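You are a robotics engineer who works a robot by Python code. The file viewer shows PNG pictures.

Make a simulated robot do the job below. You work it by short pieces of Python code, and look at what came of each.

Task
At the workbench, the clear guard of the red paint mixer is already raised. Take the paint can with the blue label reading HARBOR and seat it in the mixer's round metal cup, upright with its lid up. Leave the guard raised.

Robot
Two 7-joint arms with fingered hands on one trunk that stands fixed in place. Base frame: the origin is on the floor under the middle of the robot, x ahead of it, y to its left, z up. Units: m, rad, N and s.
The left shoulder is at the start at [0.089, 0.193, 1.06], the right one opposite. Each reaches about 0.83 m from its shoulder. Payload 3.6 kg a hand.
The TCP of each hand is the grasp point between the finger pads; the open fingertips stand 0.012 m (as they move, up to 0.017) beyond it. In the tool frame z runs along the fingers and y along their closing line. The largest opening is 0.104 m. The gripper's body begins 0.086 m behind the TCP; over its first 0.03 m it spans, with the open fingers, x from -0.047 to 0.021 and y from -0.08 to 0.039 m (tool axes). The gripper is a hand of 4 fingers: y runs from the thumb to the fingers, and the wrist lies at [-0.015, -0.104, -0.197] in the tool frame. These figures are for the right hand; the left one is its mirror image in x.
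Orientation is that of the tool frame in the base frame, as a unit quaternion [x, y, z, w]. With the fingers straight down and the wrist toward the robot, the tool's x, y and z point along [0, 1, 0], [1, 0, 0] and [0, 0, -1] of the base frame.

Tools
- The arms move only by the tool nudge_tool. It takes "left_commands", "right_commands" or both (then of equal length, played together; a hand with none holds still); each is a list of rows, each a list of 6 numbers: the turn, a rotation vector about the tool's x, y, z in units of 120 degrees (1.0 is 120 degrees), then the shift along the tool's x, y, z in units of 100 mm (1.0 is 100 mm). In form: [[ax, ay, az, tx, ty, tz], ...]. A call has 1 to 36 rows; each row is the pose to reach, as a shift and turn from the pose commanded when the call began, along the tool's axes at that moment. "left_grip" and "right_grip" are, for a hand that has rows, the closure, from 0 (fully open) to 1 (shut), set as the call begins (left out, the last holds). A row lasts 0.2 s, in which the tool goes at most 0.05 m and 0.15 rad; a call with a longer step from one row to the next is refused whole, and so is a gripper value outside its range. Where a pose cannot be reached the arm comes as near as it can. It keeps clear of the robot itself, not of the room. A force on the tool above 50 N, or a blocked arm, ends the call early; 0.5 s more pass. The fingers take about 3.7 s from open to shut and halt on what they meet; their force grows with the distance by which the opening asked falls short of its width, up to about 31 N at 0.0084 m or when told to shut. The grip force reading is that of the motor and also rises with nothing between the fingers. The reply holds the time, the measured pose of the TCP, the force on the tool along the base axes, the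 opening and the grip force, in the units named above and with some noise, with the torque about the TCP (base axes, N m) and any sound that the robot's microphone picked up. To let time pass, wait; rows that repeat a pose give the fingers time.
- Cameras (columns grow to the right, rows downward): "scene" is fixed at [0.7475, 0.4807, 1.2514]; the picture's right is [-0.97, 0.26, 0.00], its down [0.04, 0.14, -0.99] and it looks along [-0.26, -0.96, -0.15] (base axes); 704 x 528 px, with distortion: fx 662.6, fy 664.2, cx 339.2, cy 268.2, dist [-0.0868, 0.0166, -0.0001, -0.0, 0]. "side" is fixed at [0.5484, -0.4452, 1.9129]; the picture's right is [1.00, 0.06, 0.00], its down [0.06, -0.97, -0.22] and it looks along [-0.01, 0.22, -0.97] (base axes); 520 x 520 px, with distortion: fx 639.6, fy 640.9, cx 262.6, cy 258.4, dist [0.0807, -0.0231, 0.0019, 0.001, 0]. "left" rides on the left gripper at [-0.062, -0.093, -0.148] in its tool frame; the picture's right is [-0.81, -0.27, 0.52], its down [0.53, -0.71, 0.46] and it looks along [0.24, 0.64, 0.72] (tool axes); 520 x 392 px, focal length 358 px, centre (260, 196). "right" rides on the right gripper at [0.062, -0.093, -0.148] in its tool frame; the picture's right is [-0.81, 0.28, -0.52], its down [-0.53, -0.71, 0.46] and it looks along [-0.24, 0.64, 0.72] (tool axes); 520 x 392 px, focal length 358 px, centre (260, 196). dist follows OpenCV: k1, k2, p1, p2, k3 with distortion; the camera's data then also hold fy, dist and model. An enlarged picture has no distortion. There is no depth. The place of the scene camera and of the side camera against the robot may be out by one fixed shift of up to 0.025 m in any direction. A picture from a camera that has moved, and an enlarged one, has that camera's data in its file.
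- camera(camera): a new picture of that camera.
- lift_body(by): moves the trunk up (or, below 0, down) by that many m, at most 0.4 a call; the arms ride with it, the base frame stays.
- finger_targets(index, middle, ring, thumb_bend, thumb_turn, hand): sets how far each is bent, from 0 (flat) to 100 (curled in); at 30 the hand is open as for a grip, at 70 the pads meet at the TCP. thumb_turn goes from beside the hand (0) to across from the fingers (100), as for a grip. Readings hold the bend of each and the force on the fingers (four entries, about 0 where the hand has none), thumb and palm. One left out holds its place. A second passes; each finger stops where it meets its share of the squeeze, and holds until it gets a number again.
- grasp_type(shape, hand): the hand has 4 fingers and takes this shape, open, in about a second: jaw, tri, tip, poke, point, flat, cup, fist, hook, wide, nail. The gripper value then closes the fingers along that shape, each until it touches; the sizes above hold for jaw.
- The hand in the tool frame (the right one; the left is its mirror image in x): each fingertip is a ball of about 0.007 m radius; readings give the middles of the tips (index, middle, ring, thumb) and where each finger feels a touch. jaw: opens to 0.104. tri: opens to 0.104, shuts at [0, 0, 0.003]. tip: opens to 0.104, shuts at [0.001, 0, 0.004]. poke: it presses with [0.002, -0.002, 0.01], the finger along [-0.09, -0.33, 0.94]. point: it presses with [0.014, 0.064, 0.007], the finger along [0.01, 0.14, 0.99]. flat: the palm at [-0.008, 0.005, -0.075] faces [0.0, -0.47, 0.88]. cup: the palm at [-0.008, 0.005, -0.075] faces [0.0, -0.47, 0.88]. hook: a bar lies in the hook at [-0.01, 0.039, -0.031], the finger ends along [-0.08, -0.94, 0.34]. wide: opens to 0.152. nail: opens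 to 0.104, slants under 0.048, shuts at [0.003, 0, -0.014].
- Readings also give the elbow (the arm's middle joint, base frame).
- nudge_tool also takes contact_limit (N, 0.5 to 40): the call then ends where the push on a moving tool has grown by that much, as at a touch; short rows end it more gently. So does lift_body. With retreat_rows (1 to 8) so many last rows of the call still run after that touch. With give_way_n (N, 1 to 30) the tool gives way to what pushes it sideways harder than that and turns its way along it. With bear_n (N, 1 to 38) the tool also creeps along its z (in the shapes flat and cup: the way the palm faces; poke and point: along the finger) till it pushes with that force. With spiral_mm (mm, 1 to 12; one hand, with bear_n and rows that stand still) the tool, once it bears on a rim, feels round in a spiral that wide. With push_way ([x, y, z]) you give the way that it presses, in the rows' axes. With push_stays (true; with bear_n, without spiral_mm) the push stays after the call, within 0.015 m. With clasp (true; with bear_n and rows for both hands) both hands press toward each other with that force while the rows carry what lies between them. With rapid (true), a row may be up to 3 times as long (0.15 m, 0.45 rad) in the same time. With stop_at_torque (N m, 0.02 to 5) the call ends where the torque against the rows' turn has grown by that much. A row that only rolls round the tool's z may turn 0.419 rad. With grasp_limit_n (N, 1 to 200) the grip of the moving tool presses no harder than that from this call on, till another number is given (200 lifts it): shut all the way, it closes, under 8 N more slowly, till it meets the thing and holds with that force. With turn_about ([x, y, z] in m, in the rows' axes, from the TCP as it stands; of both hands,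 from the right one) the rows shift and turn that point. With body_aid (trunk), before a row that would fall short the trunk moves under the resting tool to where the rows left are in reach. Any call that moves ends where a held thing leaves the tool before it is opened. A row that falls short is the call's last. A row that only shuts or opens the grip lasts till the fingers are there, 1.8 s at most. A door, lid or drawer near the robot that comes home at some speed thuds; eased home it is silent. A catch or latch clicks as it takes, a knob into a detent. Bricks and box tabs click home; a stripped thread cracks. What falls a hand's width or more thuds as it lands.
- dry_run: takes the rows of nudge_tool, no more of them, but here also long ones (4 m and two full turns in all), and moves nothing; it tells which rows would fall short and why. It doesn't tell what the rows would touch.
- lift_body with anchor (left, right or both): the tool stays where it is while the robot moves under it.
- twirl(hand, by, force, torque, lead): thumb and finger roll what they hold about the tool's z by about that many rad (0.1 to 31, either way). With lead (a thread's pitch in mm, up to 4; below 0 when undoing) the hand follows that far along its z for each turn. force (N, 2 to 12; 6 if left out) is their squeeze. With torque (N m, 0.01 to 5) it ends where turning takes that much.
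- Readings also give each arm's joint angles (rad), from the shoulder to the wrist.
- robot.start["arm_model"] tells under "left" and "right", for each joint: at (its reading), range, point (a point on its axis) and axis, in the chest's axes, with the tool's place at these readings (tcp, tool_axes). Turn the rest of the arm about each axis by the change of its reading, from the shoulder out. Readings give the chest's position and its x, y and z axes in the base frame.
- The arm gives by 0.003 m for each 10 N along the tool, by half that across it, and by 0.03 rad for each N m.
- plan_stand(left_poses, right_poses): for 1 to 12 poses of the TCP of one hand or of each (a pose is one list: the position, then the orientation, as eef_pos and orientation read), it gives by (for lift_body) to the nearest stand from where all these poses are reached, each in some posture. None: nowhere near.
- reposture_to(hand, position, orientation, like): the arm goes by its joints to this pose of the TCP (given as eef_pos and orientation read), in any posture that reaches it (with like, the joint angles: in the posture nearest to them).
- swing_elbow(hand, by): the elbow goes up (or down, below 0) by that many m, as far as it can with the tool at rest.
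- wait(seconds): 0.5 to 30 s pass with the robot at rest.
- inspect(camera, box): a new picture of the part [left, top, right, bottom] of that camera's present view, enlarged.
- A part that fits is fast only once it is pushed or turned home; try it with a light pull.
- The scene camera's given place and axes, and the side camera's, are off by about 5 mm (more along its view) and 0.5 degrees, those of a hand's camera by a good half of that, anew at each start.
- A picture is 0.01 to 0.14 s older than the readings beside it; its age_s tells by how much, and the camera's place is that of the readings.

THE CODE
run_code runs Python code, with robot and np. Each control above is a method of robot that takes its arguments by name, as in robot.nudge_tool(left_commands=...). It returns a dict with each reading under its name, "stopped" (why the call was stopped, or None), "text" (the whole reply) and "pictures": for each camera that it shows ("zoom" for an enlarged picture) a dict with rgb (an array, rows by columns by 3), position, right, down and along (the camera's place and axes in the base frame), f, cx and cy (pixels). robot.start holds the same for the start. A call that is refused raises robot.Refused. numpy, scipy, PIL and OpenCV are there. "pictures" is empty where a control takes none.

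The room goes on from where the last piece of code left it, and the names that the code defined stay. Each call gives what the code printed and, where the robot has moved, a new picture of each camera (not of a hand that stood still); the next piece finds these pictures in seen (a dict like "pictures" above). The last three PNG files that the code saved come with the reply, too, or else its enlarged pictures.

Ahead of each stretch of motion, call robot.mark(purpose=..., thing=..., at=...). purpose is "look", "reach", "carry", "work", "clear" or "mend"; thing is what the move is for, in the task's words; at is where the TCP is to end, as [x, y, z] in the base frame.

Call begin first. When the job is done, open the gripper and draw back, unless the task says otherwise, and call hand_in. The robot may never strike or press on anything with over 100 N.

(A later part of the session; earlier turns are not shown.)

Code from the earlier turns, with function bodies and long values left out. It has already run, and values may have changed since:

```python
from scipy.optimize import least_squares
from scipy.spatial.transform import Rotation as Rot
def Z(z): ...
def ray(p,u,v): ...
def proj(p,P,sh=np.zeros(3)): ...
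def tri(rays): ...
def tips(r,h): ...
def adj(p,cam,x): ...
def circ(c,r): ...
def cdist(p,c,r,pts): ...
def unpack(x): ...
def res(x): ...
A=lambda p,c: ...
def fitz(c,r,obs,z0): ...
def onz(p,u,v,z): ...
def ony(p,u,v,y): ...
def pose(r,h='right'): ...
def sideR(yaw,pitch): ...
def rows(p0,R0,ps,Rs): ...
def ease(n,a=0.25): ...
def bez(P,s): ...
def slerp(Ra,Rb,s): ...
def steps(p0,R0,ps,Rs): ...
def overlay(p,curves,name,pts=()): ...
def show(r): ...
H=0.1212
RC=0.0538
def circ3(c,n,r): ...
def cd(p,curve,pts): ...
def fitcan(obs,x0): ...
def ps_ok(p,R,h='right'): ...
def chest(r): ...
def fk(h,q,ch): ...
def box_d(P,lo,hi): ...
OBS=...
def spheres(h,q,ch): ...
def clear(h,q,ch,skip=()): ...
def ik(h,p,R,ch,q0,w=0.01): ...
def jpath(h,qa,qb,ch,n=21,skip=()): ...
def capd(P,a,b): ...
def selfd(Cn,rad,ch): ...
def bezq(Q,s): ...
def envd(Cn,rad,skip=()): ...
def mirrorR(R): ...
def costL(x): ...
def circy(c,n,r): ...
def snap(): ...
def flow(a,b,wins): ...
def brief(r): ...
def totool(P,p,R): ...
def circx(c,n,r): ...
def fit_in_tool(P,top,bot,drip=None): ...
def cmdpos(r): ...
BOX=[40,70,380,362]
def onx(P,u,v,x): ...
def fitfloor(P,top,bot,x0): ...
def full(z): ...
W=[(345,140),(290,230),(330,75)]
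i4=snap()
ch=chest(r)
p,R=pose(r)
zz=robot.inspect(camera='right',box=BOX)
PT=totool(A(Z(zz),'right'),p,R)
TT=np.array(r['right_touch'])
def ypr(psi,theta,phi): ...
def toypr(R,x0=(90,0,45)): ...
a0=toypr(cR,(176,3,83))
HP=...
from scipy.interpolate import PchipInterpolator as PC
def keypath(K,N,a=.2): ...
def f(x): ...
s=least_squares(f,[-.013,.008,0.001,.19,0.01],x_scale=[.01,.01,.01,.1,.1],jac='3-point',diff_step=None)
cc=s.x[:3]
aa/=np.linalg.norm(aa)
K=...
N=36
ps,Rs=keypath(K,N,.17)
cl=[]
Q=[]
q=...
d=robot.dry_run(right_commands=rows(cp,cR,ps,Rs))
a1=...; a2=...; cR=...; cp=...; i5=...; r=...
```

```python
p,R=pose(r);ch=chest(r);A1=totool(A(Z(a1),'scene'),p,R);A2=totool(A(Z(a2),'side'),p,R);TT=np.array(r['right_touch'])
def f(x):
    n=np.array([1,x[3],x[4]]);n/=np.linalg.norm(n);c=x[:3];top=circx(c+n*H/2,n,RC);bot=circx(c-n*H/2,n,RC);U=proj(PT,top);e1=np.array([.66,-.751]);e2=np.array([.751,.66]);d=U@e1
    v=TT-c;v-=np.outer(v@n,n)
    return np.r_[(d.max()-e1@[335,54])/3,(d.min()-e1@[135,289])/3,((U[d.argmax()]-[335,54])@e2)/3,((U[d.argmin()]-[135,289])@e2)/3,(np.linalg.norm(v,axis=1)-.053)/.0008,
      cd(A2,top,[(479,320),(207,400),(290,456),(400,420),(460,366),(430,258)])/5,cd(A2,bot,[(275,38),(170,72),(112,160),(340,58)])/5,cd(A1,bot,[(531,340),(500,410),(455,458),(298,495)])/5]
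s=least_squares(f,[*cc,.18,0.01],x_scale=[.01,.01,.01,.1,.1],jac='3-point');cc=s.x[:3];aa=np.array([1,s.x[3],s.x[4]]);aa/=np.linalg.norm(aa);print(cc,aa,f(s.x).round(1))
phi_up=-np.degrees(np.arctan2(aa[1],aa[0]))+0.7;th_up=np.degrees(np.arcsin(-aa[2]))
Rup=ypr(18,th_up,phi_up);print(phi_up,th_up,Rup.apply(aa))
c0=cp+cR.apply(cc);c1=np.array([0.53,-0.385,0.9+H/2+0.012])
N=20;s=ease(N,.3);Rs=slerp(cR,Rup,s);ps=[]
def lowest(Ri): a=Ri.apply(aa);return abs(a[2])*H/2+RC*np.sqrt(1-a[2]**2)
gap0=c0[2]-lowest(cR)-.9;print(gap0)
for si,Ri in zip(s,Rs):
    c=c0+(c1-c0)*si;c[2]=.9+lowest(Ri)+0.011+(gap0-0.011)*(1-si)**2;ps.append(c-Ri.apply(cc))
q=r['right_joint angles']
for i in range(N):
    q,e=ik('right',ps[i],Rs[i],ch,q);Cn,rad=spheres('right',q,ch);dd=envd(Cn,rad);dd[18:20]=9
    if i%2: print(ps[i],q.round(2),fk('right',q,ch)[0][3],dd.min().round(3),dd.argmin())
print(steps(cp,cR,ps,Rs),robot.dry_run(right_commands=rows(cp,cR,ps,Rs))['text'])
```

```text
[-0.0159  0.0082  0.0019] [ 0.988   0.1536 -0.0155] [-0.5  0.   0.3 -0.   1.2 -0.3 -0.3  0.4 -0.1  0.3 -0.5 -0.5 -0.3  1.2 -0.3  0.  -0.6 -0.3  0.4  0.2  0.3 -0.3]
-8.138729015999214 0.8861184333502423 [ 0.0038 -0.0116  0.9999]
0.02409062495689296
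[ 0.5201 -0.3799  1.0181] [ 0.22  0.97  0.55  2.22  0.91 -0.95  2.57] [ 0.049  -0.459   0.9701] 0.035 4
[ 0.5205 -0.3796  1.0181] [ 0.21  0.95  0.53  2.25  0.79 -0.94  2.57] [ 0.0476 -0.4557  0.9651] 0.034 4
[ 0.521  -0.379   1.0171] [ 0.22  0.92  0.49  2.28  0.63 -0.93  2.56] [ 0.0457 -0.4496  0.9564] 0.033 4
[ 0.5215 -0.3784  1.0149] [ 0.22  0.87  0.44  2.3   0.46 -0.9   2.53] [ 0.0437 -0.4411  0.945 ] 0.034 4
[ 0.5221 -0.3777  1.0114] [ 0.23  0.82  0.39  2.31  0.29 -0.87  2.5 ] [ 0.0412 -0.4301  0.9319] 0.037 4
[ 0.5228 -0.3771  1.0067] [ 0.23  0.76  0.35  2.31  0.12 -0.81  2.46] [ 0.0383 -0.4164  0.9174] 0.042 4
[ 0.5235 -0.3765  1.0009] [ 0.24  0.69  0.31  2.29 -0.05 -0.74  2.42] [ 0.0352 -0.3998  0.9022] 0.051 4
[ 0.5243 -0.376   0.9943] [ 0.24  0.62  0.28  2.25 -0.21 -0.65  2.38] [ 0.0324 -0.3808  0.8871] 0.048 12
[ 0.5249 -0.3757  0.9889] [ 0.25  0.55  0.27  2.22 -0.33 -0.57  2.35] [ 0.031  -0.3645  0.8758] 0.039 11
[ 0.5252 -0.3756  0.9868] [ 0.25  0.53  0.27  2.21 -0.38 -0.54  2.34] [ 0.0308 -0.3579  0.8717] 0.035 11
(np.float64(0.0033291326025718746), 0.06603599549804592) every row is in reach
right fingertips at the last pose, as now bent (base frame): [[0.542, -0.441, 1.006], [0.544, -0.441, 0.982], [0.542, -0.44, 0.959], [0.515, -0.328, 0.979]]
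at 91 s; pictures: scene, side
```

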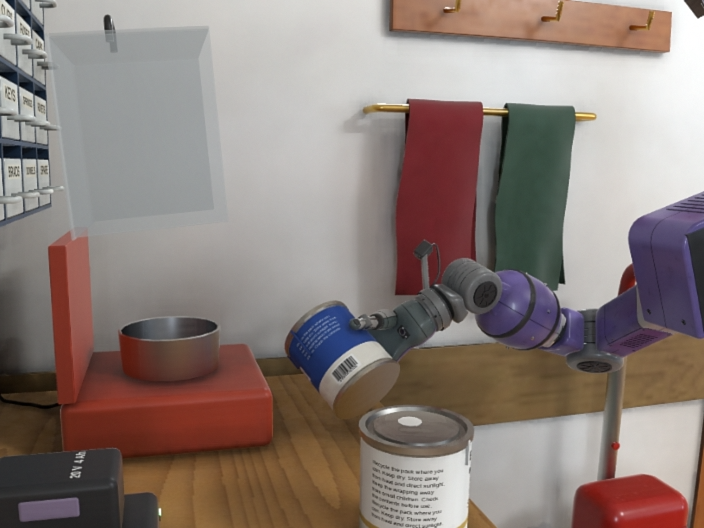

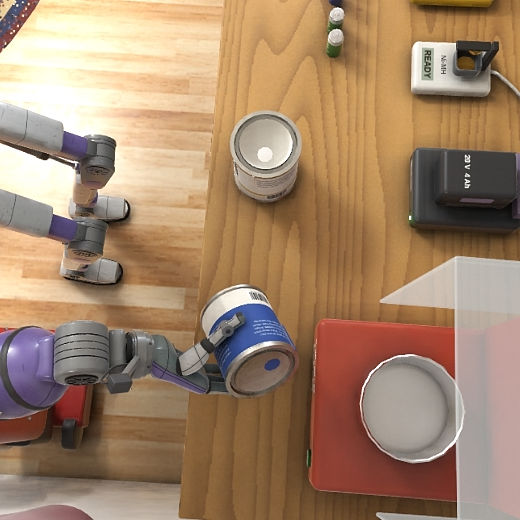

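```python
r=robot.nudge_tool(right_commands=rows(cp,cR,ps,Rs));cp=ps[-1].copy();cR=Rs[-1];show(r)
i6=snap();print(flow(i5,i6,W))
a1=robot.inspect(camera='scene',box=[265,300,425,445])
a2=robot.inspect(camera='side',box=[170,285,310,425])
```

```text
stopped None
t: 95.3
right_eef_pos: [0.5256, -0.375, 0.9842]
right_orientation: [0.694, 0.162, 0.699, -0.061]
right_wrist_force: [-0.5, 0.2, -10.6]
right_moment: [0.1, 0.06, -0.05]
right_finger_gap: 0.1059
right_grasp_force: 27.2
right_shape: fingers
right_bend: [25.0, 26.0, 29.0, 6.0, 99.0]
right_finger forces: [10.9, 4.8, 11.7, 0.0, 27.6, 0.0]
right_fingertips: [[0.0104, 0.0693, -0.0036], [-0.014, 0.0659, -0.003], [-0.0369, 0.0621, -0.0039], [-0.0018, -0.051, 0.0044]]
right_touch: [[0.0104, 0.0654, -0.0069], [-0.0128, 0.0605, -0.0032], [-0.0367, 0.058, -0.0034], [-0.001, -0.0435, -0.0081]]
right_joint angles: [0.251, 0.536, 0.265, 2.203, -0.387, -0.541, 2.358]
right_elbow: [0.0308, -0.357, 0.8712]
right joints allow a turn about the tool's z of: [2.269, -5.585]
trunk travel left (down, up): [-0.368, 0.168]
chest position: [0.0598, -0.0012, 1.1448]
chest axes: [[0.861, 0.0002, -0.5086], [0.0, 1.0, 0.0004], [0.5086, -0.0003, 0.861]]
[(-3.8, 2.8, 0.91), (-1.6, 3.9, 0.87), (-27.9, 36.2, 0.51)]
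at 95 s; pictures: scene, right, side, 264_zoom.png, 265_zoom.png, 266_zoom.png
```

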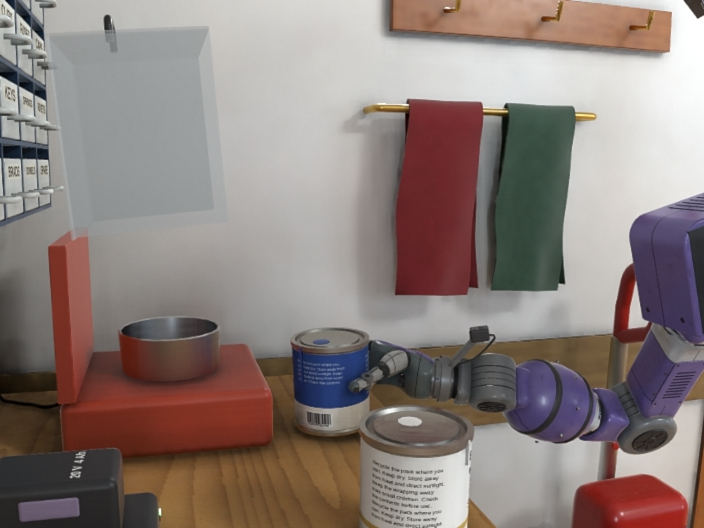

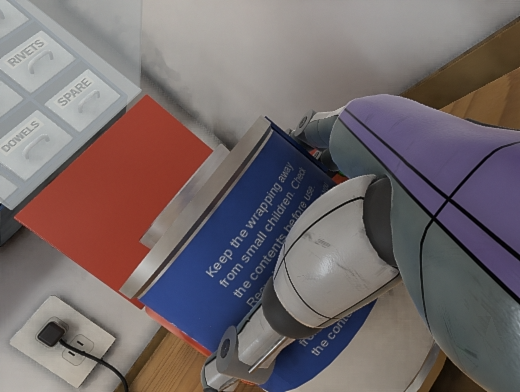

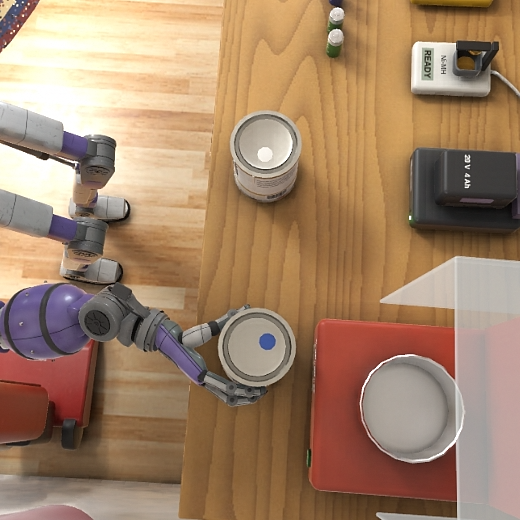

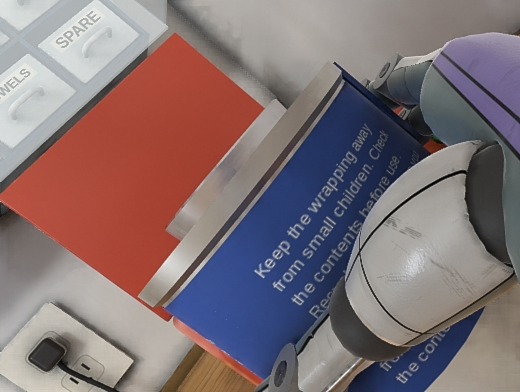

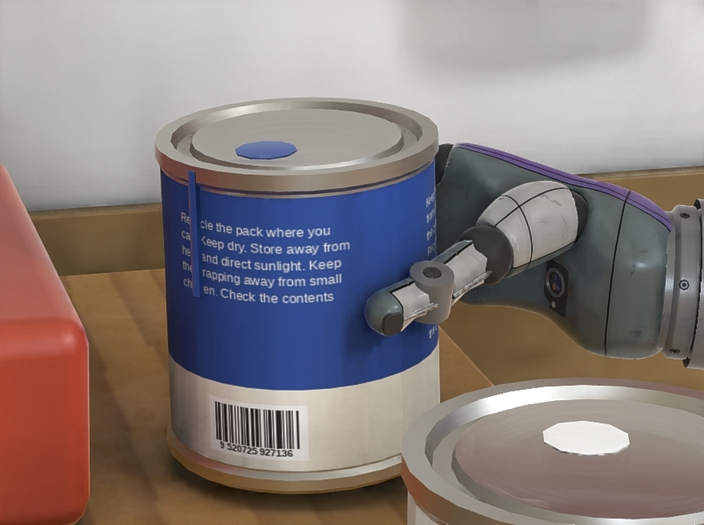

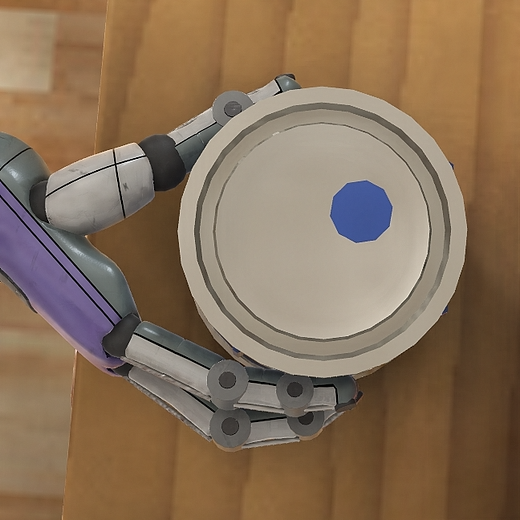

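```python
top,n=fitcan([(A(Z(a1),'scene'),0,[(154,135),(438,131),(297,97),(297,170),(210,164),(380,162)]),
              (A(Z(a1),'scene'),H,[(300,492),(220,484),(380,484),(170,456)]),
              (A(Z(a1),'scene'),H-.006,[(167,440)]),
              (A(Z(a2),'side'),0,[(178,231),(468,231),(323,86),(323,376),(425,129),(221,129),(425,334)])],[.53,-.385,1.03])
p,R=pose(r);print('centre in tool',R.inv().apply(top-n*H/2-p),'tips above bottom',tips(r,'right')[:,2]-(top-n*H)[2])
rheld=r;gap=(top-n*H)[2]-0.901;print(gap)
fix=Rot.from_rotvec(np.cross(n,[0,0,1]));Rn=fix*cR
N=5;ps=[cp+[0,0,-(gap+0.0025)*si] for si in (0.25,0.55,0.78,0.92,1.0)];Rs=slerp(cR,Rn,np.array([.5,1,1,1,1]))
r=robot.nudge_tool(right_commands=rows(cp,cR,ps,Rs));cp=ps[-1].copy();cR=Rn;brief(r)
```

```text
top [ 0.5331 -0.383   1.0299] n [ 0.0244 -0.0066  0.9997] bottom [ 0.5301 -0.3822  0.9088] res [ 0.8  0.1  1.3 -0.5 -0.9  0.2  0.   0.6  2.6 -1.   0.4  0.9  0.9  0.1  0.  -0.2 -0.3  0.4  0.2 -0.1]
centre in tool [-0.0159  0.0069  0.0035] tips above bottom [0.0956 0.071  0.0478 0.0663]
0.0077806437595224764
t 96.6 None pos [0.5254, -0.3765, 0.9761] F [1.0, -1.3, -7.1] M [0.08, -0.02, 0.0] gap 0.1059 ff [11.6, 4.6, 11.8, 0.1, 26.7, 0.1] 
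   touch [[0.011, 0.0647, -0.0061], [-0.0131, 0.061, -0.0022], [-0.0361, 0.057, -0.0036], [0.0008, -0.044, -0.0081]] elbow [0.0311, -0.3442, 0.8657] q [0.257, 0.48, 0.272, 2.166, -0.44, -0.466, 2.361]
at 97 s; pictures: scene, right, side
```

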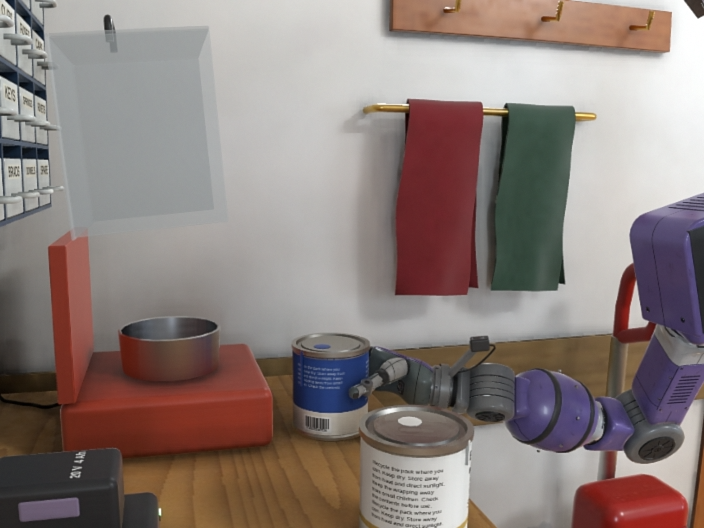

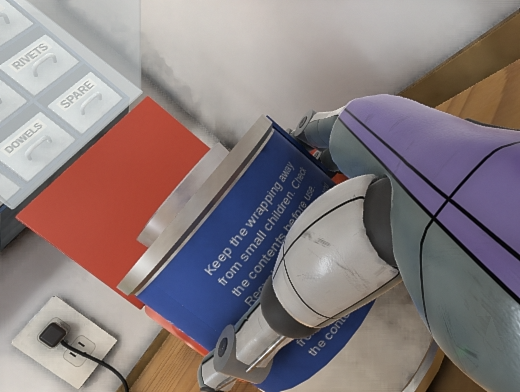

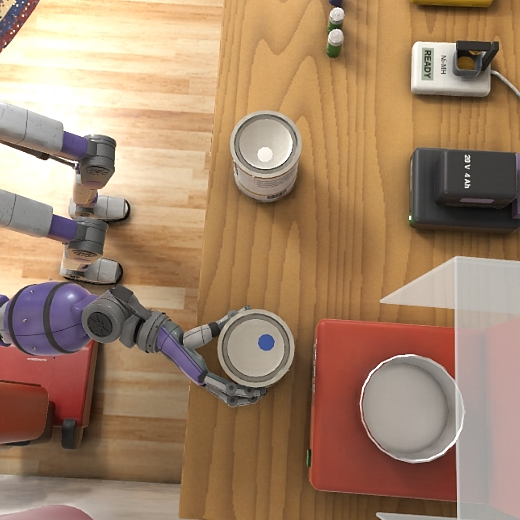

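```python
ps=[cp+[0,0,-.0015],cp+[0,0,-.003]]
r=robot.nudge_tool(right_commands=rows(cp,cR,ps,[cR]*2));cp=ps[-1].copy();brief(r)
if r['right_wrist_force'][2]>-5:
    r=robot.grasp_type(shape='wide',hand='right');show(r)
    r=robot.wait(seconds=0.5);show(r);print(cmdpos(r),cp)
    a1=robot.inspect(camera='scene',box=[265,300,425,445])
    a2=robot.inspect(camera='side',box=[170,285,310,425])
```

```text
t 97.2 None pos [0.5253, -0.3761, 0.9755] F [-0.2, -2.6, -0.7] M [-0.04, 0.04, 0.03] gap 0.1059 ff [12.2, 4.7, 11.4, 0.1, 25.4, 0.0] 
   touch [[0.0115, 0.0647, -0.0056], [-0.0116, 0.0608, -0.0028], [-0.0355, 0.057, -0.0038], [0.0001, -0.043, -0.0081]] elbow [0.0293, -0.3402, 0.863] q [0.26, 0.469, 0.272, 2.161, -0.449, -0.456, 2.36]
stopped None
t: 98.1
right_eef_pos: [0.5258, -0.3748, 0.9732]
right_orientation: [0.686, 0.165, 0.707, -0.055]
right_wrist_force: [0.0, 0.4, 0.0]
right_moment: [-0.01, 0.02, -0.05]
right_finger_gap: 0.1285
right_grasp_force: 0.0
right_shape: wide
right_bend: [20.0, 23.0, 26.0, 36.0, 97.0]
right_finger forces: [0.0, 0.0, 0.0, 0.0, 0.0, 0.0]
right_fingertips: [[0.0107, 0.0746, -0.0098], [-0.0124, 0.0717, -0.0065], [-0.0364, 0.0658, -0.0077], [0.0015, -0.0561, 0.0014]]
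right_joint angles: [0.258, 0.464, 0.269, 2.157, -0.452, -0.452, 2.358]
right_elbow: [0.0265, -0.3373, 0.8643]
trunk travel left (down, up): [-0.368, 0.168]
chest position: [0.0594, 0.0003, 1.1457]
chest axes: [[0.8613, 0.0, -0.5081], [0.0, 1.0, -0.0001], [0.5081, 0.0001, 0.8613]]
stopped None
t: 98.6
right_eef_pos: [0.5258, -0.3752, 0.9731]
right_orientation: [0.686, 0.165, 0.707, -0.055]
right_wrist_force: [0.4, -0.8, 0.0]
right_mean force: [-0.26, -0.13, -0.25]
right_moment: [0.03, 0.0, 0.04]
right_finger_gap: 0.1499
right_grasp_force: 0.1
right_shape: wide
right_bend: [14.0, 16.0, 13.0, 0.0, 100.0]
right_finger forces: [0.0, 0.1, 0.1, 0.0, 0.1, 0.1]
right_fingertips: [[0.007, 0.0819, -0.0143], [-0.0104, 0.0822, -0.0136], [-0.0286, 0.0834, -0.0166], [0.0003, -0.0836, -0.0143]]
right_joint angles: [0.258, 0.464, 0.269, 2.157, -0.452, -0.452, 2.358]
right_elbow: [0.0265, -0.3373, 0.8643]
trunk travel left (down, up): [-0.368, 0.168]
chest position: [0.0594, 0.0002, 1.1457]
chest axes: [[0.8613, 0.0, -0.5081], [0.0, 1.0, 0.0], [0.5081, 0.0, 0.8613]]
[ 0.5259 -0.3755  0.9722] [ 0.5252 -0.3756  0.9735]
at 99 s; pictures: scene, right, side, 274_zoom.png, 275_zoom.png
```

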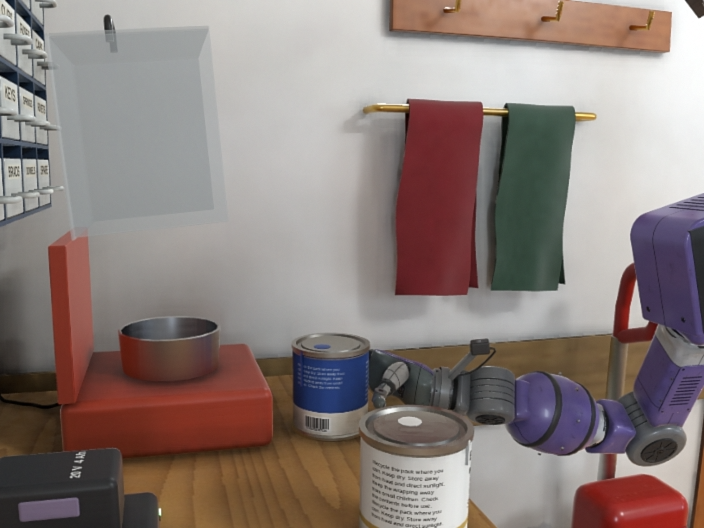

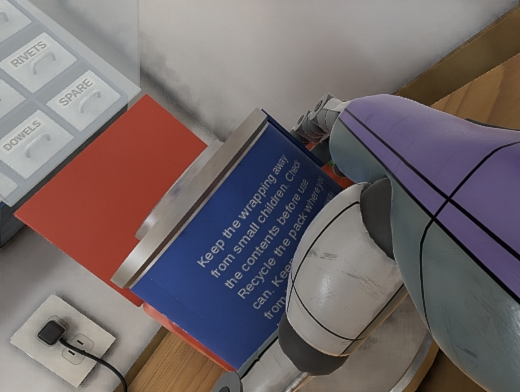

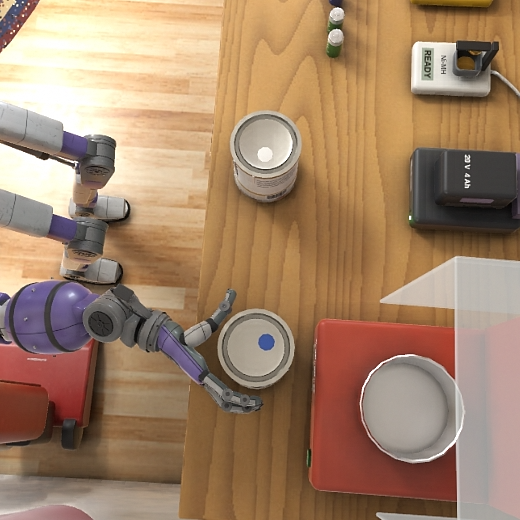

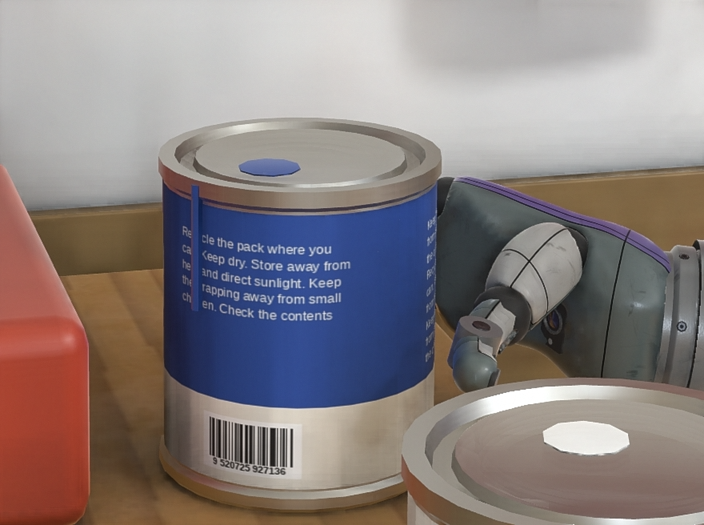

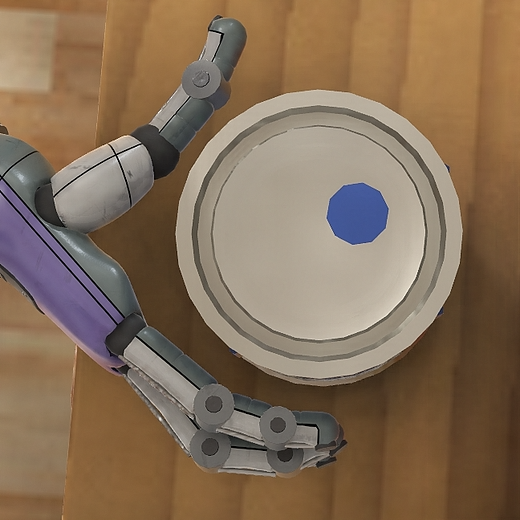

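```python
top,n=fitcan([(A(Z(a1),'scene'),0,[(159,156),(441,154),(300,118),(300,193)]),
              (A(Z(a1),'scene'),H,[(300,512),(220,503)]),(A(Z(a1),'scene'),H-.006,[(159,450)]),
              (A(Z(a2),'side'),0,[(175,234),(463,234),(319,90),(319,378),(421,132),(217,132),(421,336)])],[.53,-.385,1.02])
p,R=pose(r);A2=A(Z(a2),'side');print(proj(A2,tips(r,'right')))
Rg2=ypr(17,2,-7);zt=0.9917
o=Rg2.apply([0,0.0105,0.001]);g2=np.array([top[0]-o[0],top[1]-o[1],zt]);print(g2,cp)
robot.mark(purpose='reach',thing='paint can with the blue HARBOR label',at=[float(v) for v in g2])
N=4;s=ease(N,.4);ps=bez([cp,g2],s);Rs=slerp(cR,Rg2,s)
r=robot.nudge_tool(right_commands=rows(cp,cR,ps,Rs));cp=ps[-1].copy();cR=Rg2;brief(r)
r=robot.finger_targets(thumb_bend=42,thumb_turn=100,hand='right');brief(r);print(r['right_fingertips'])
r=robot.finger_targets(index=100,middle=100,ring=100,thumb_bend=72,hand='right');show(r)
a1=robot.inspect(camera='scene',box=[265,300,425,445])
a2=robot.inspect(camera='side',box=[170,285,310,425])
```

```text
top [ 0.5315 -0.3834  1.0217] n [-0.0055  0.0022  1.    ] bottom [ 0.5321 -0.3837  0.9005] res [-0.2  0.1 -0.4  0.6 -0.5 -0.   0.1  1.3  1.   0.2  0.6  0.6  1.2  1.3 -0.1  0. ]
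[[321.1248 429.0772]
 [325.4207 436.748 ]
 [321.1483 449.0866]
 [225.0529  36.7624]]
[ 0.5274 -0.3738  0.9917] [ 0.5252 -0.3756  0.9735]
t 99.2 stopped in row 1 (right hand): the held thing left the tool; the commanded pose is now the measured one pos [0.526, -0.3743, 0.9744] F [-1.3, -0.1, -0.2] M [0.01, 0.05, 0.01] gap 0.1518 ff [0.0, 0.1, 0.0, 0.1, 0.0, 0.0] 
   touch None elbow [0.032, -0.3445, 0.8627] q [0.257, 0.48, 0.267, 2.166, -0.435, -0.475, 2.354]
t 100.4 None pos [0.5259, -0.3743, 0.9745] F [-0.54, 0.68, 0.26] M [0.0, -0.03, 0.0] gap 0.1215 ff [0.0, 0.0, 0.0, 0.0, 0.3, 0.0] 
   touch None elbow [0.032, -0.3445, 0.8627] q [0.257, 0.48, 0.267, 2.168, -0.435, -0.475, 2.354]
[[0.0061, 0.0824, -0.0138], [-0.0119, 0.0838, -0.0131], [-0.0286, 0.0834, -0.0166], [-0.0003, -0.0543, 0.0016]]
stopped None
t: 101.7
right_eef_pos: [0.5253, -0.374, 0.9752]
right_orientation: [0.688, 0.166, 0.704, -0.055]
right_wrist_force: [-3.4, 2.6, 0.5]
right_mean force: [-0.63, -0.08, 0.24]
right_moment: [-0.01, -0.04, -0.1]
right_finger_gap: 0.1057
right_grasp_force: 25.7
right_shape: fingers
right_bend: [28.0, 28.0, 32.0, 9.0, 96.0]
right_finger forces: [7.4, 5.1, 12.5, 0.1, 27.5, 0.0]
right_fingertips: [[0.0118, 0.0654, -0.0027], [-0.0122, 0.0629, 0.0003], [-0.036, 0.0579, -0.0029], [0.0051, -0.0553, 0.0032]]
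right_touch: [[0.0109, 0.0607, -0.0018], [-0.012, 0.0582, 0.0004], [-0.0352, 0.0538, -0.0012], [0.0037, -0.0416, -0.0148]]
right_joint angles: [0.257, 0.476, 0.269, 2.168, -0.44, -0.469, 2.354]
right_elbow: [0.0286, -0.3421, 0.8623]
trunk travel left (down, up): [-0.368, 0.168]
chest position: [0.0591, 0.0004, 1.1458]
chest axes: [[0.8615, -0.0001, -0.5078], [0.0, 1.0, -0.0002], [0.5078, 0.0002, 0.8615]]
at 102 s; pictures: scene, right, side, 280_zoom.png, 281_zoom.png
```

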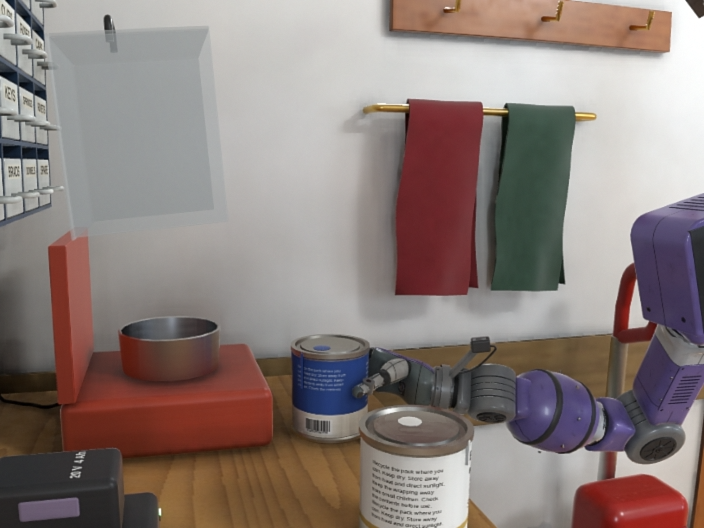

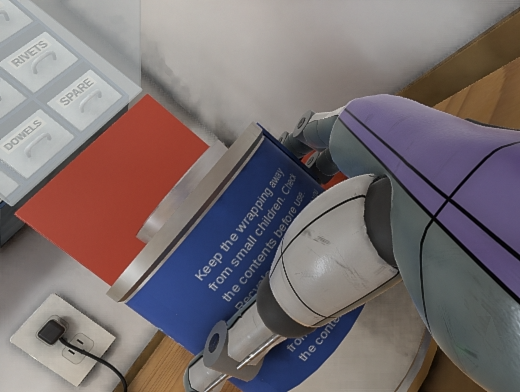

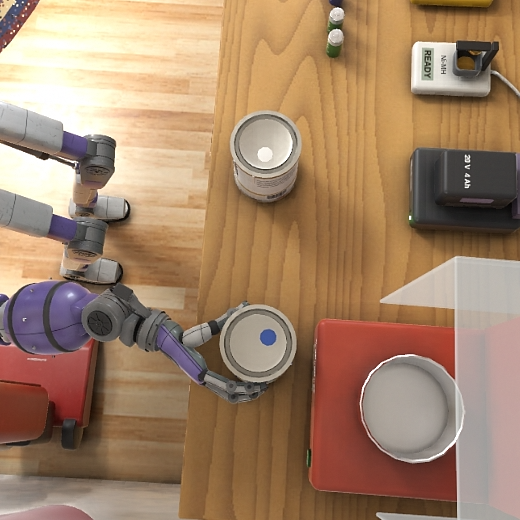

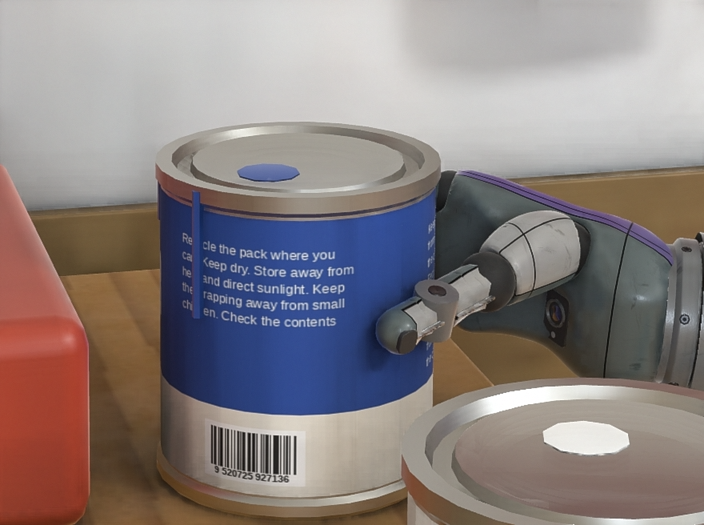

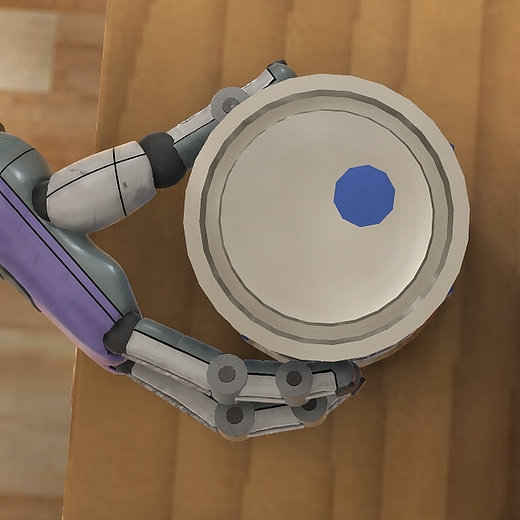

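```python
r=robot.nudge_tool(right_commands=[[0]*6],right_grip=0.0);show(r)
p,R=pose(r);print(cmdpos(r),toypr(R,(18,0,-8)))
a1=robot.inspect(camera='scene',box=[265,300,425,445])
a2=robot.inspect(camera='side',box=[170,285,310,425])
```

```text
stopped None
t: 102.4
right_eef_pos: [0.5266, -0.3755, 0.9746]
right_orientation: [0.688, 0.165, 0.704, -0.056]
right_wrist_force: [0.4, 0.5, -0.3]
right_mean force: [-1.25, 0.8, 0.12]
right_moment: [-0.02, 0.01, 0.0]
right_finger_gap: 0.1192
right_grasp_force: 0.1
right_shape: wide
right_bend: [27.0, 27.0, 30.0, 35.0, 95.0]
right_finger forces: [0.1, 0.0, 0.0, 0.0, 0.0, 0.0]
right_fingertips: [[0.0114, 0.0661, -0.0034], [-0.0123, 0.0644, -0.0016], [-0.0365, 0.0606, -0.0033], [0.0051, -0.0571, 0.0022]]
right_joint angles: [0.257, 0.48, 0.267, 2.168, -0.436, -0.475, 2.354]
right_elbow: [0.0307, -0.3461, 0.8662]
right joints allow a turn about the tool's z of: [2.269, -5.411]
trunk travel left (down, up): [-0.368, 0.168]
chest position: [0.0594, 0.0003, 1.1457]
chest axes: [[0.8613, 0.0, -0.5081], [0.0, 1.0, -0.0001], [0.5081, 0.0, 0.8613]]
[ 0.5258 -0.3759  0.974 ] [18.0343  0.1042 -8.9382]
at 103 s; pictures: scene, right, side, 285_zoom.png, 286_zoom.png
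```

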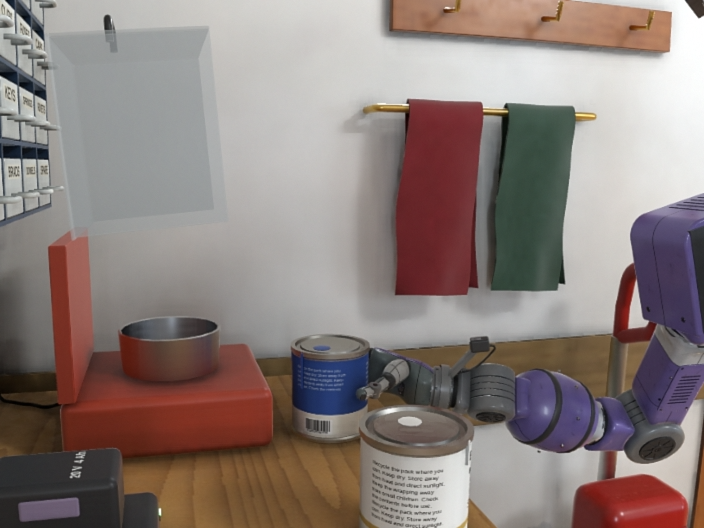

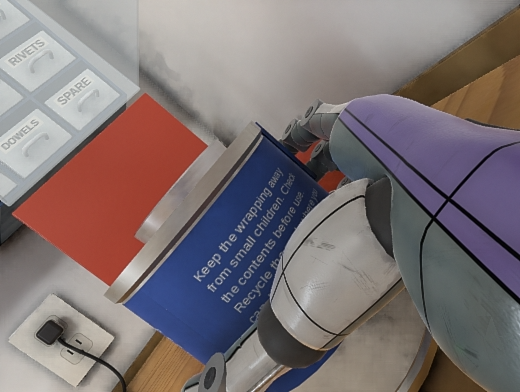

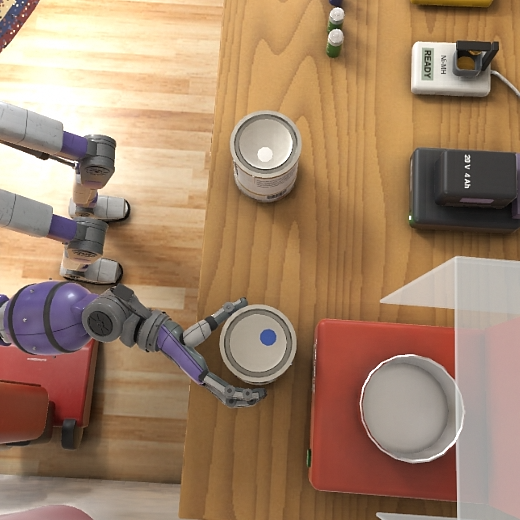

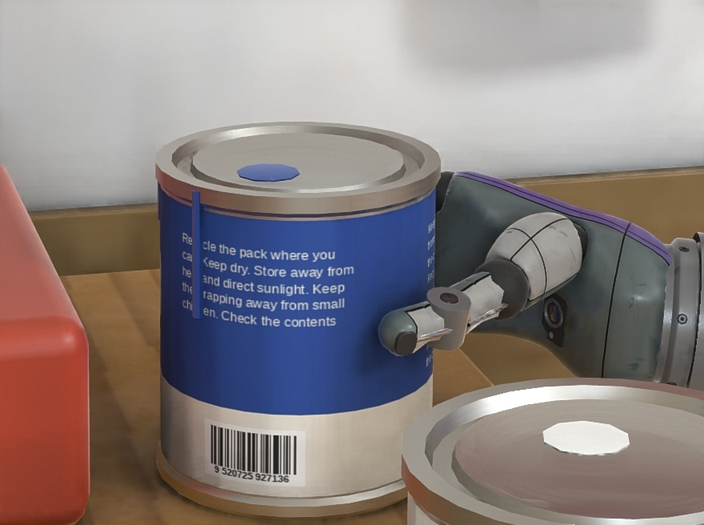

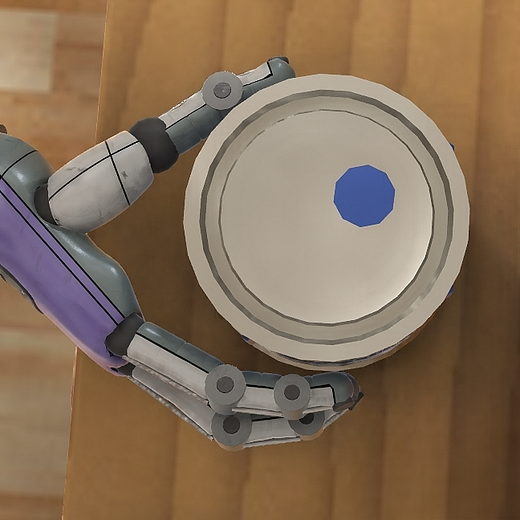

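```python
top,n=fitcan([(A(Z(a1),'scene'),0,[(156,160),(440,158),(298,122),(298,197)]),
              (A(Z(a1),'scene'),H,[(300,519),(220,510)]),(A(Z(a1),'scene'),H-.006,[(156,456)]),
              (A(Z(a2),'side'),0,[(183,217),(469,217),(326,74),(326,361),(428,116),(224,116),(428,319)])],[.53,-.38,1.02])
cp=np.array([0.526,-0.3748,0.9744]);cR=ypr(18.03,0.1,-8.94)
o=Rg2.apply([0,0.0185,-0.002]);g2=np.array([top[0]-o[0],top[1]-o[1],zt]);print(g2)
robot.mark(purpose='reach',thing='paint can with the blue HARBOR label',at=[float(v) for v in g2])
N=8;s=ease(N,.4);ps=bez([cp,[cp[0],cp[1],zt],g2],s);Rs=slerp(cR,Rg2,s)
r=robot.nudge_tool(right_commands=rows(cp,cR,ps,Rs));show(r)
if r['stopped'] is None: cp=ps[-1].copy();cR=Rg2
p,R=pose(r);print('can axis at tcp height, in tool',R.inv().apply(np.r_[top[:2],p[2]]-p),toypr(R,(18,0,-8)))
a2=robot.inspect(camera='side',box=[170,285,310,425])
```

```text
top [ 0.5337 -0.3771  1.022 ] n [-0.0067 -0.001   1.    ] bottom [ 0.5346 -0.377   0.9008] res [ 0.  -0.3 -0.4  0.5 -0.4 -0.4  0.1  0.6  0.1  0.1  0.4  0.5  1.2  1.1 -0.1 -0. ]
[ 0.5302 -0.359   0.9917]
stopped None
t: 104.8
right_eef_pos: [0.5295, -0.3588, 0.9919]
right_orientation: [0.704, 0.151, 0.692, -0.059]
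right_wrist_force: [0.2, 0.0, -1.0]
right_moment: [0.01, 0.0, 0.05]
right_finger_gap: 0.1514
right_grasp_force: 0.0
right_shape: wide
right_bend: [14.0, 16.0, 13.0, 0.0, 100.0]
right_finger forces: [0.0, 0.0, 0.0, 0.0, 0.0, 0.0]
right_fingertips: [[0.0057, 0.0813, -0.0144], [-0.0115, 0.083, -0.0134], [-0.0275, 0.0833, -0.0174], [0.0007, -0.0837, -0.0149]]
right_joint angles: [0.304, 0.518, 0.211, 2.248, -0.377, -0.653, 2.306]
right_elbow: [0.0409, -0.354, 0.8701]
right joints allow a turn about the tool's z of: [2.094, -5.411]
trunk travel left (down, up): [-0.368, 0.168]
chest position: [0.0594, 0.0002, 1.1457]
chest axes: [[0.8613, 0.0, -0.5081], [0.0, 1.0, 0.0], [0.5081, 0.0, 0.8613]]
can axis at tcp height, in tool [-0.0024  0.0186 -0.0013] [16.9791  2.0656 -7.2326]
at 105 s; pictures: scene, right, side, 289_zoom.png
```

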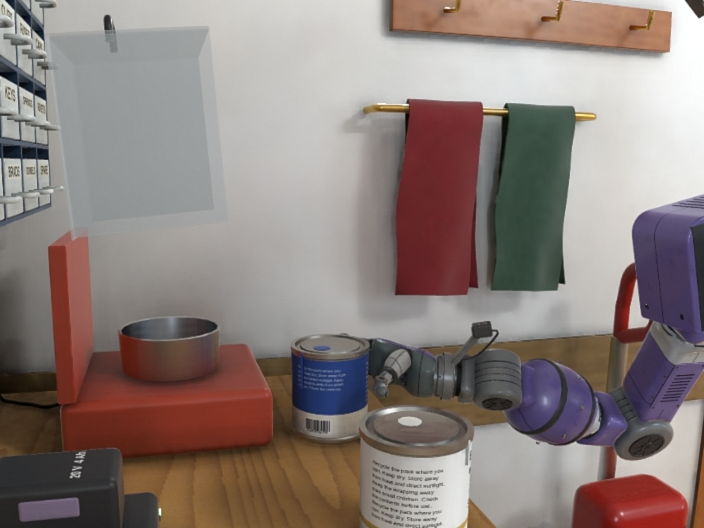

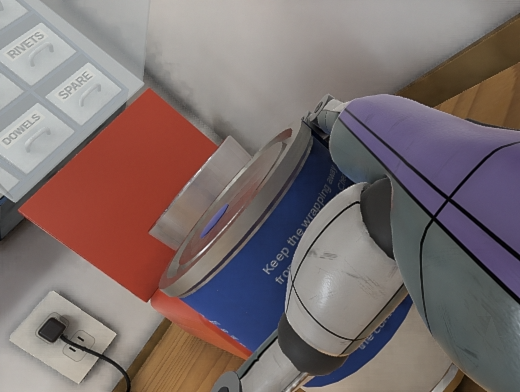

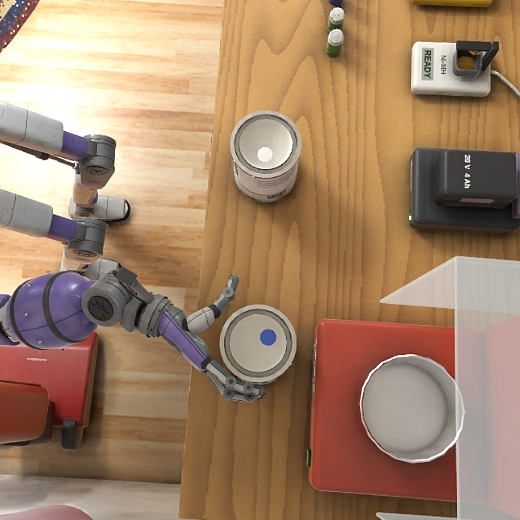

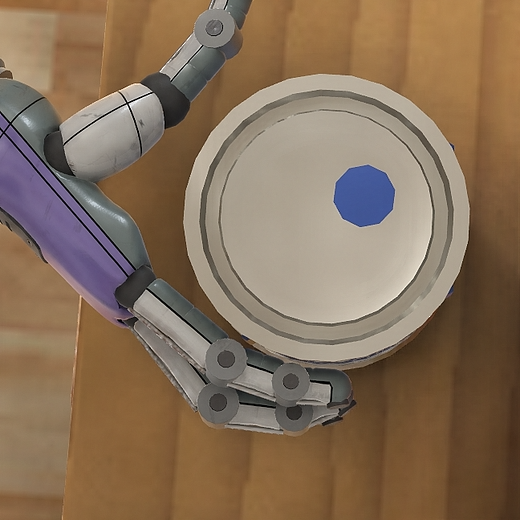

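```python
r=robot.finger_targets(thumb_bend=52,thumb_turn=100,hand='right');brief(r);print(r['right_fingertips'])
if r['stopped'] is None:
    r=robot.finger_targets(index=100,middle=100,ring=100,thumb_bend=80,hand='right');show(r)
a1=robot.inspect(camera='scene',box=[265,300,425,445])
a2=robot.inspect(camera='side',box=[170,285,310,425])
```

```text
t 106.1 None pos [0.5295, -0.3592, 0.9917] F [-0.41, 0.39, 0.16] M [0.04, 0.01, 0.02] gap 0.1197 ff [0.1, 0.0, 0.0, 0.0, 0.0, 0.0] 
   touch None elbow [0.0409, -0.354, 0.8701] q [0.302, 0.518, 0.211, 2.248, -0.377, -0.653, 2.306]
[[0.0057, 0.0813, -0.0144], [-0.0115, 0.083, -0.0134], [-0.0275, 0.0833, -0.0174], [0.0001, -0.0513, 0.0028]]
stopped None
t: 107.4
right_eef_pos: [0.5291, -0.3586, 0.993]
right_orientation: [0.702, 0.154, 0.693, -0.054]
right_wrist_force: [-2.2, -0.7, -0.6]
right_mean force: [-0.86, -1.53, 0.01]
right_moment: [-0.14, -0.19, -0.08]
right_finger_gap: 0.1041
right_grasp_force: 34.0
right_shape: fingers
right_bend: [18.0, 21.0, 22.0, 0.0, 100.0]
right_finger forces: [12.3, 10.9, 10.7, 0.0, 33.7, 0.1]
right_fingertips: [[0.0061, 0.0779, -0.0087], [-0.0127, 0.0759, -0.0052], [-0.0325, 0.0701, -0.0084], [-0.0003, -0.0399, 0.0049]]
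right_touch: [[0.008, 0.0665, -0.0266], [-0.0113, 0.0712, -0.0048], [-0.0324, 0.0668, -0.0063], [-0.0007, -0.0347, 0.0006]]
right_joint angles: [0.3, 0.513, 0.213, 2.244, -0.393, -0.644, 2.304]
right_elbow: [0.041, -0.3514, 0.8689]
trunk travel left (down, up): [-0.368, 0.168]
chest position: [0.0592, 0.0001, 1.1458]
chest axes: [[0.8614, 0.0, -0.5079], [0.0, 1.0, 0.0001], [0.5079, -0.0001, 0.8614]]
at 107 s; pictures: scene, right, side, 293_zoom.png, 294_zoom.png
```

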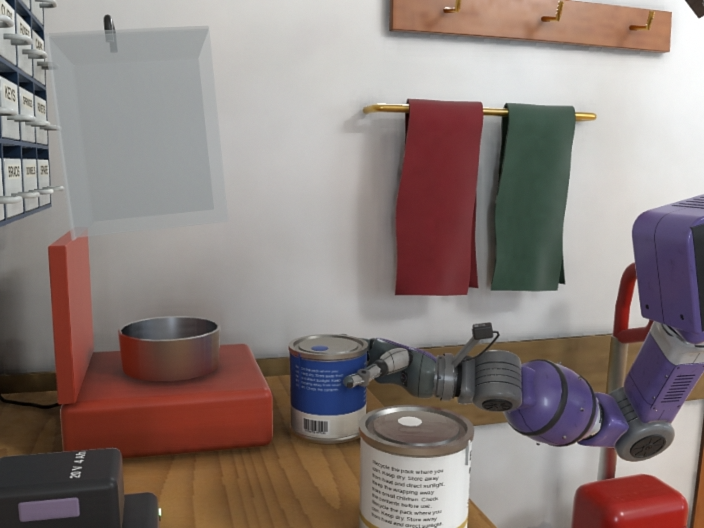

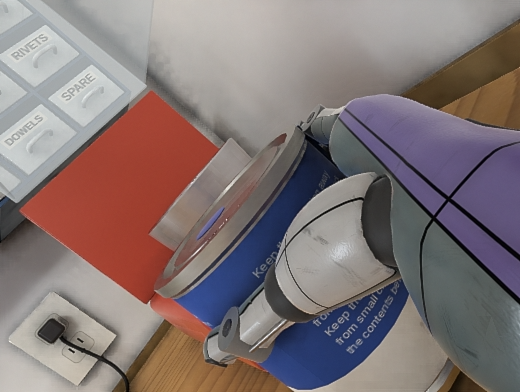

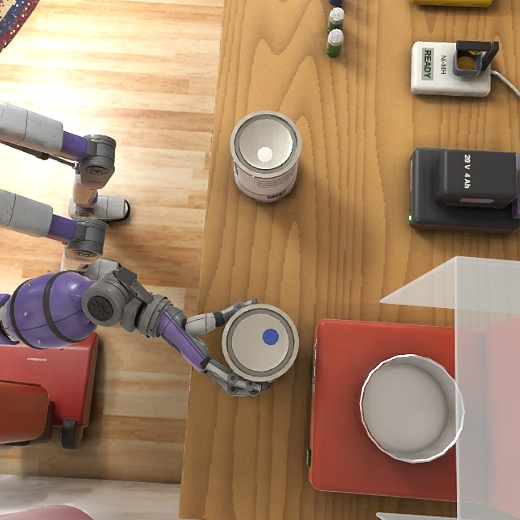

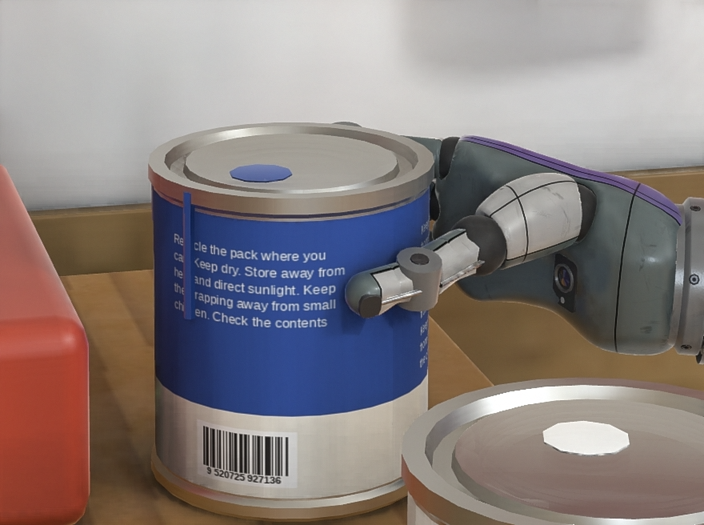

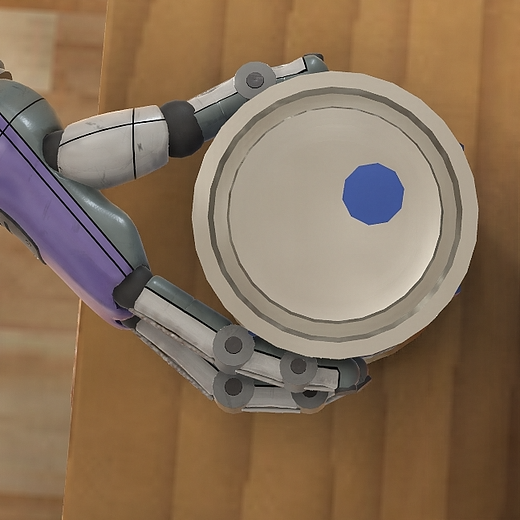

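```python
BOX=[130,100,470,392];W=[(135,185),(225,250),(385,330)]
j0=snap()
robot.mark(purpose='carry',thing='paint can with the blue HARBOR label',at=[0.735,-0.433,1.079])
ps=[cp+[0,0,dz] for dz in (0.003,0.009,0.015)]
r=robot.nudge_tool(right_commands=rows(cp,cR,ps,[cR]*3));brief(r)
if r['stopped'] is None:
    cp=ps[-1].copy();j1=snap();print(flow(j0,j1,W))
    r=robot.wait(seconds=0.8);brief(r);j2=snap();print(flow(j1,j2,W))
    a1=robot.inspect(camera='scene',box=[265,295,425,440])
    a2=robot.inspect(camera='side',box=[170,285,310,425])
```

```text
t 108.4 None pos [0.5306, -0.3589, 1.0037] F [0.7, -0.1, -9.1] M [0.21, 0.05, -0.03] gap 0.1034 ff [10.3, 11.7, 12.8, 0.1, 35.4, 0.1] 
   touch [[0.0069, 0.0647, -0.0226], [-0.0141, 0.0717, -0.0041], [-0.0338, 0.0683, -0.0068], [-0.011, -0.0369, -0.0015]] elbow [0.0447, -0.3599, 0.8702] q [0.319, 0.546, 0.216, 2.274, -0.33, -0.705, 2.292]
[(4.0, 38.0, 0.44), (15.1, 13.9, 0.83), (16.0, 11.0, 0.99)]
t 109.2 None pos [0.5299, -0.3592, 1.0033] F [0.35, 0.35, -9.15] M [0.22, -0.01, 0.01] gap 0.1034 ff [10.3, 11.7, 12.7, 0.0, 35.5, 0.0] 
   touch [[0.0068, 0.0657, -0.0226], [-0.0145, 0.0711, -0.0038], [-0.0336, 0.0693, -0.0069], [-0.011, -0.0358, -0.0015]] elbow [0.0477, -0.3599, 0.8717] q [0.318, 0.548, 0.216, 2.276, -0.332, -0.703, 2.292]
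[(1.1, 0.3, 0.92), (0.7, 0.5, 0.96), (1.0, -0.2, 0.99)]
at 109 s; pictures: scene, right, side, 300_zoom.png, 301_zoom.png, 302_zoom.png
```

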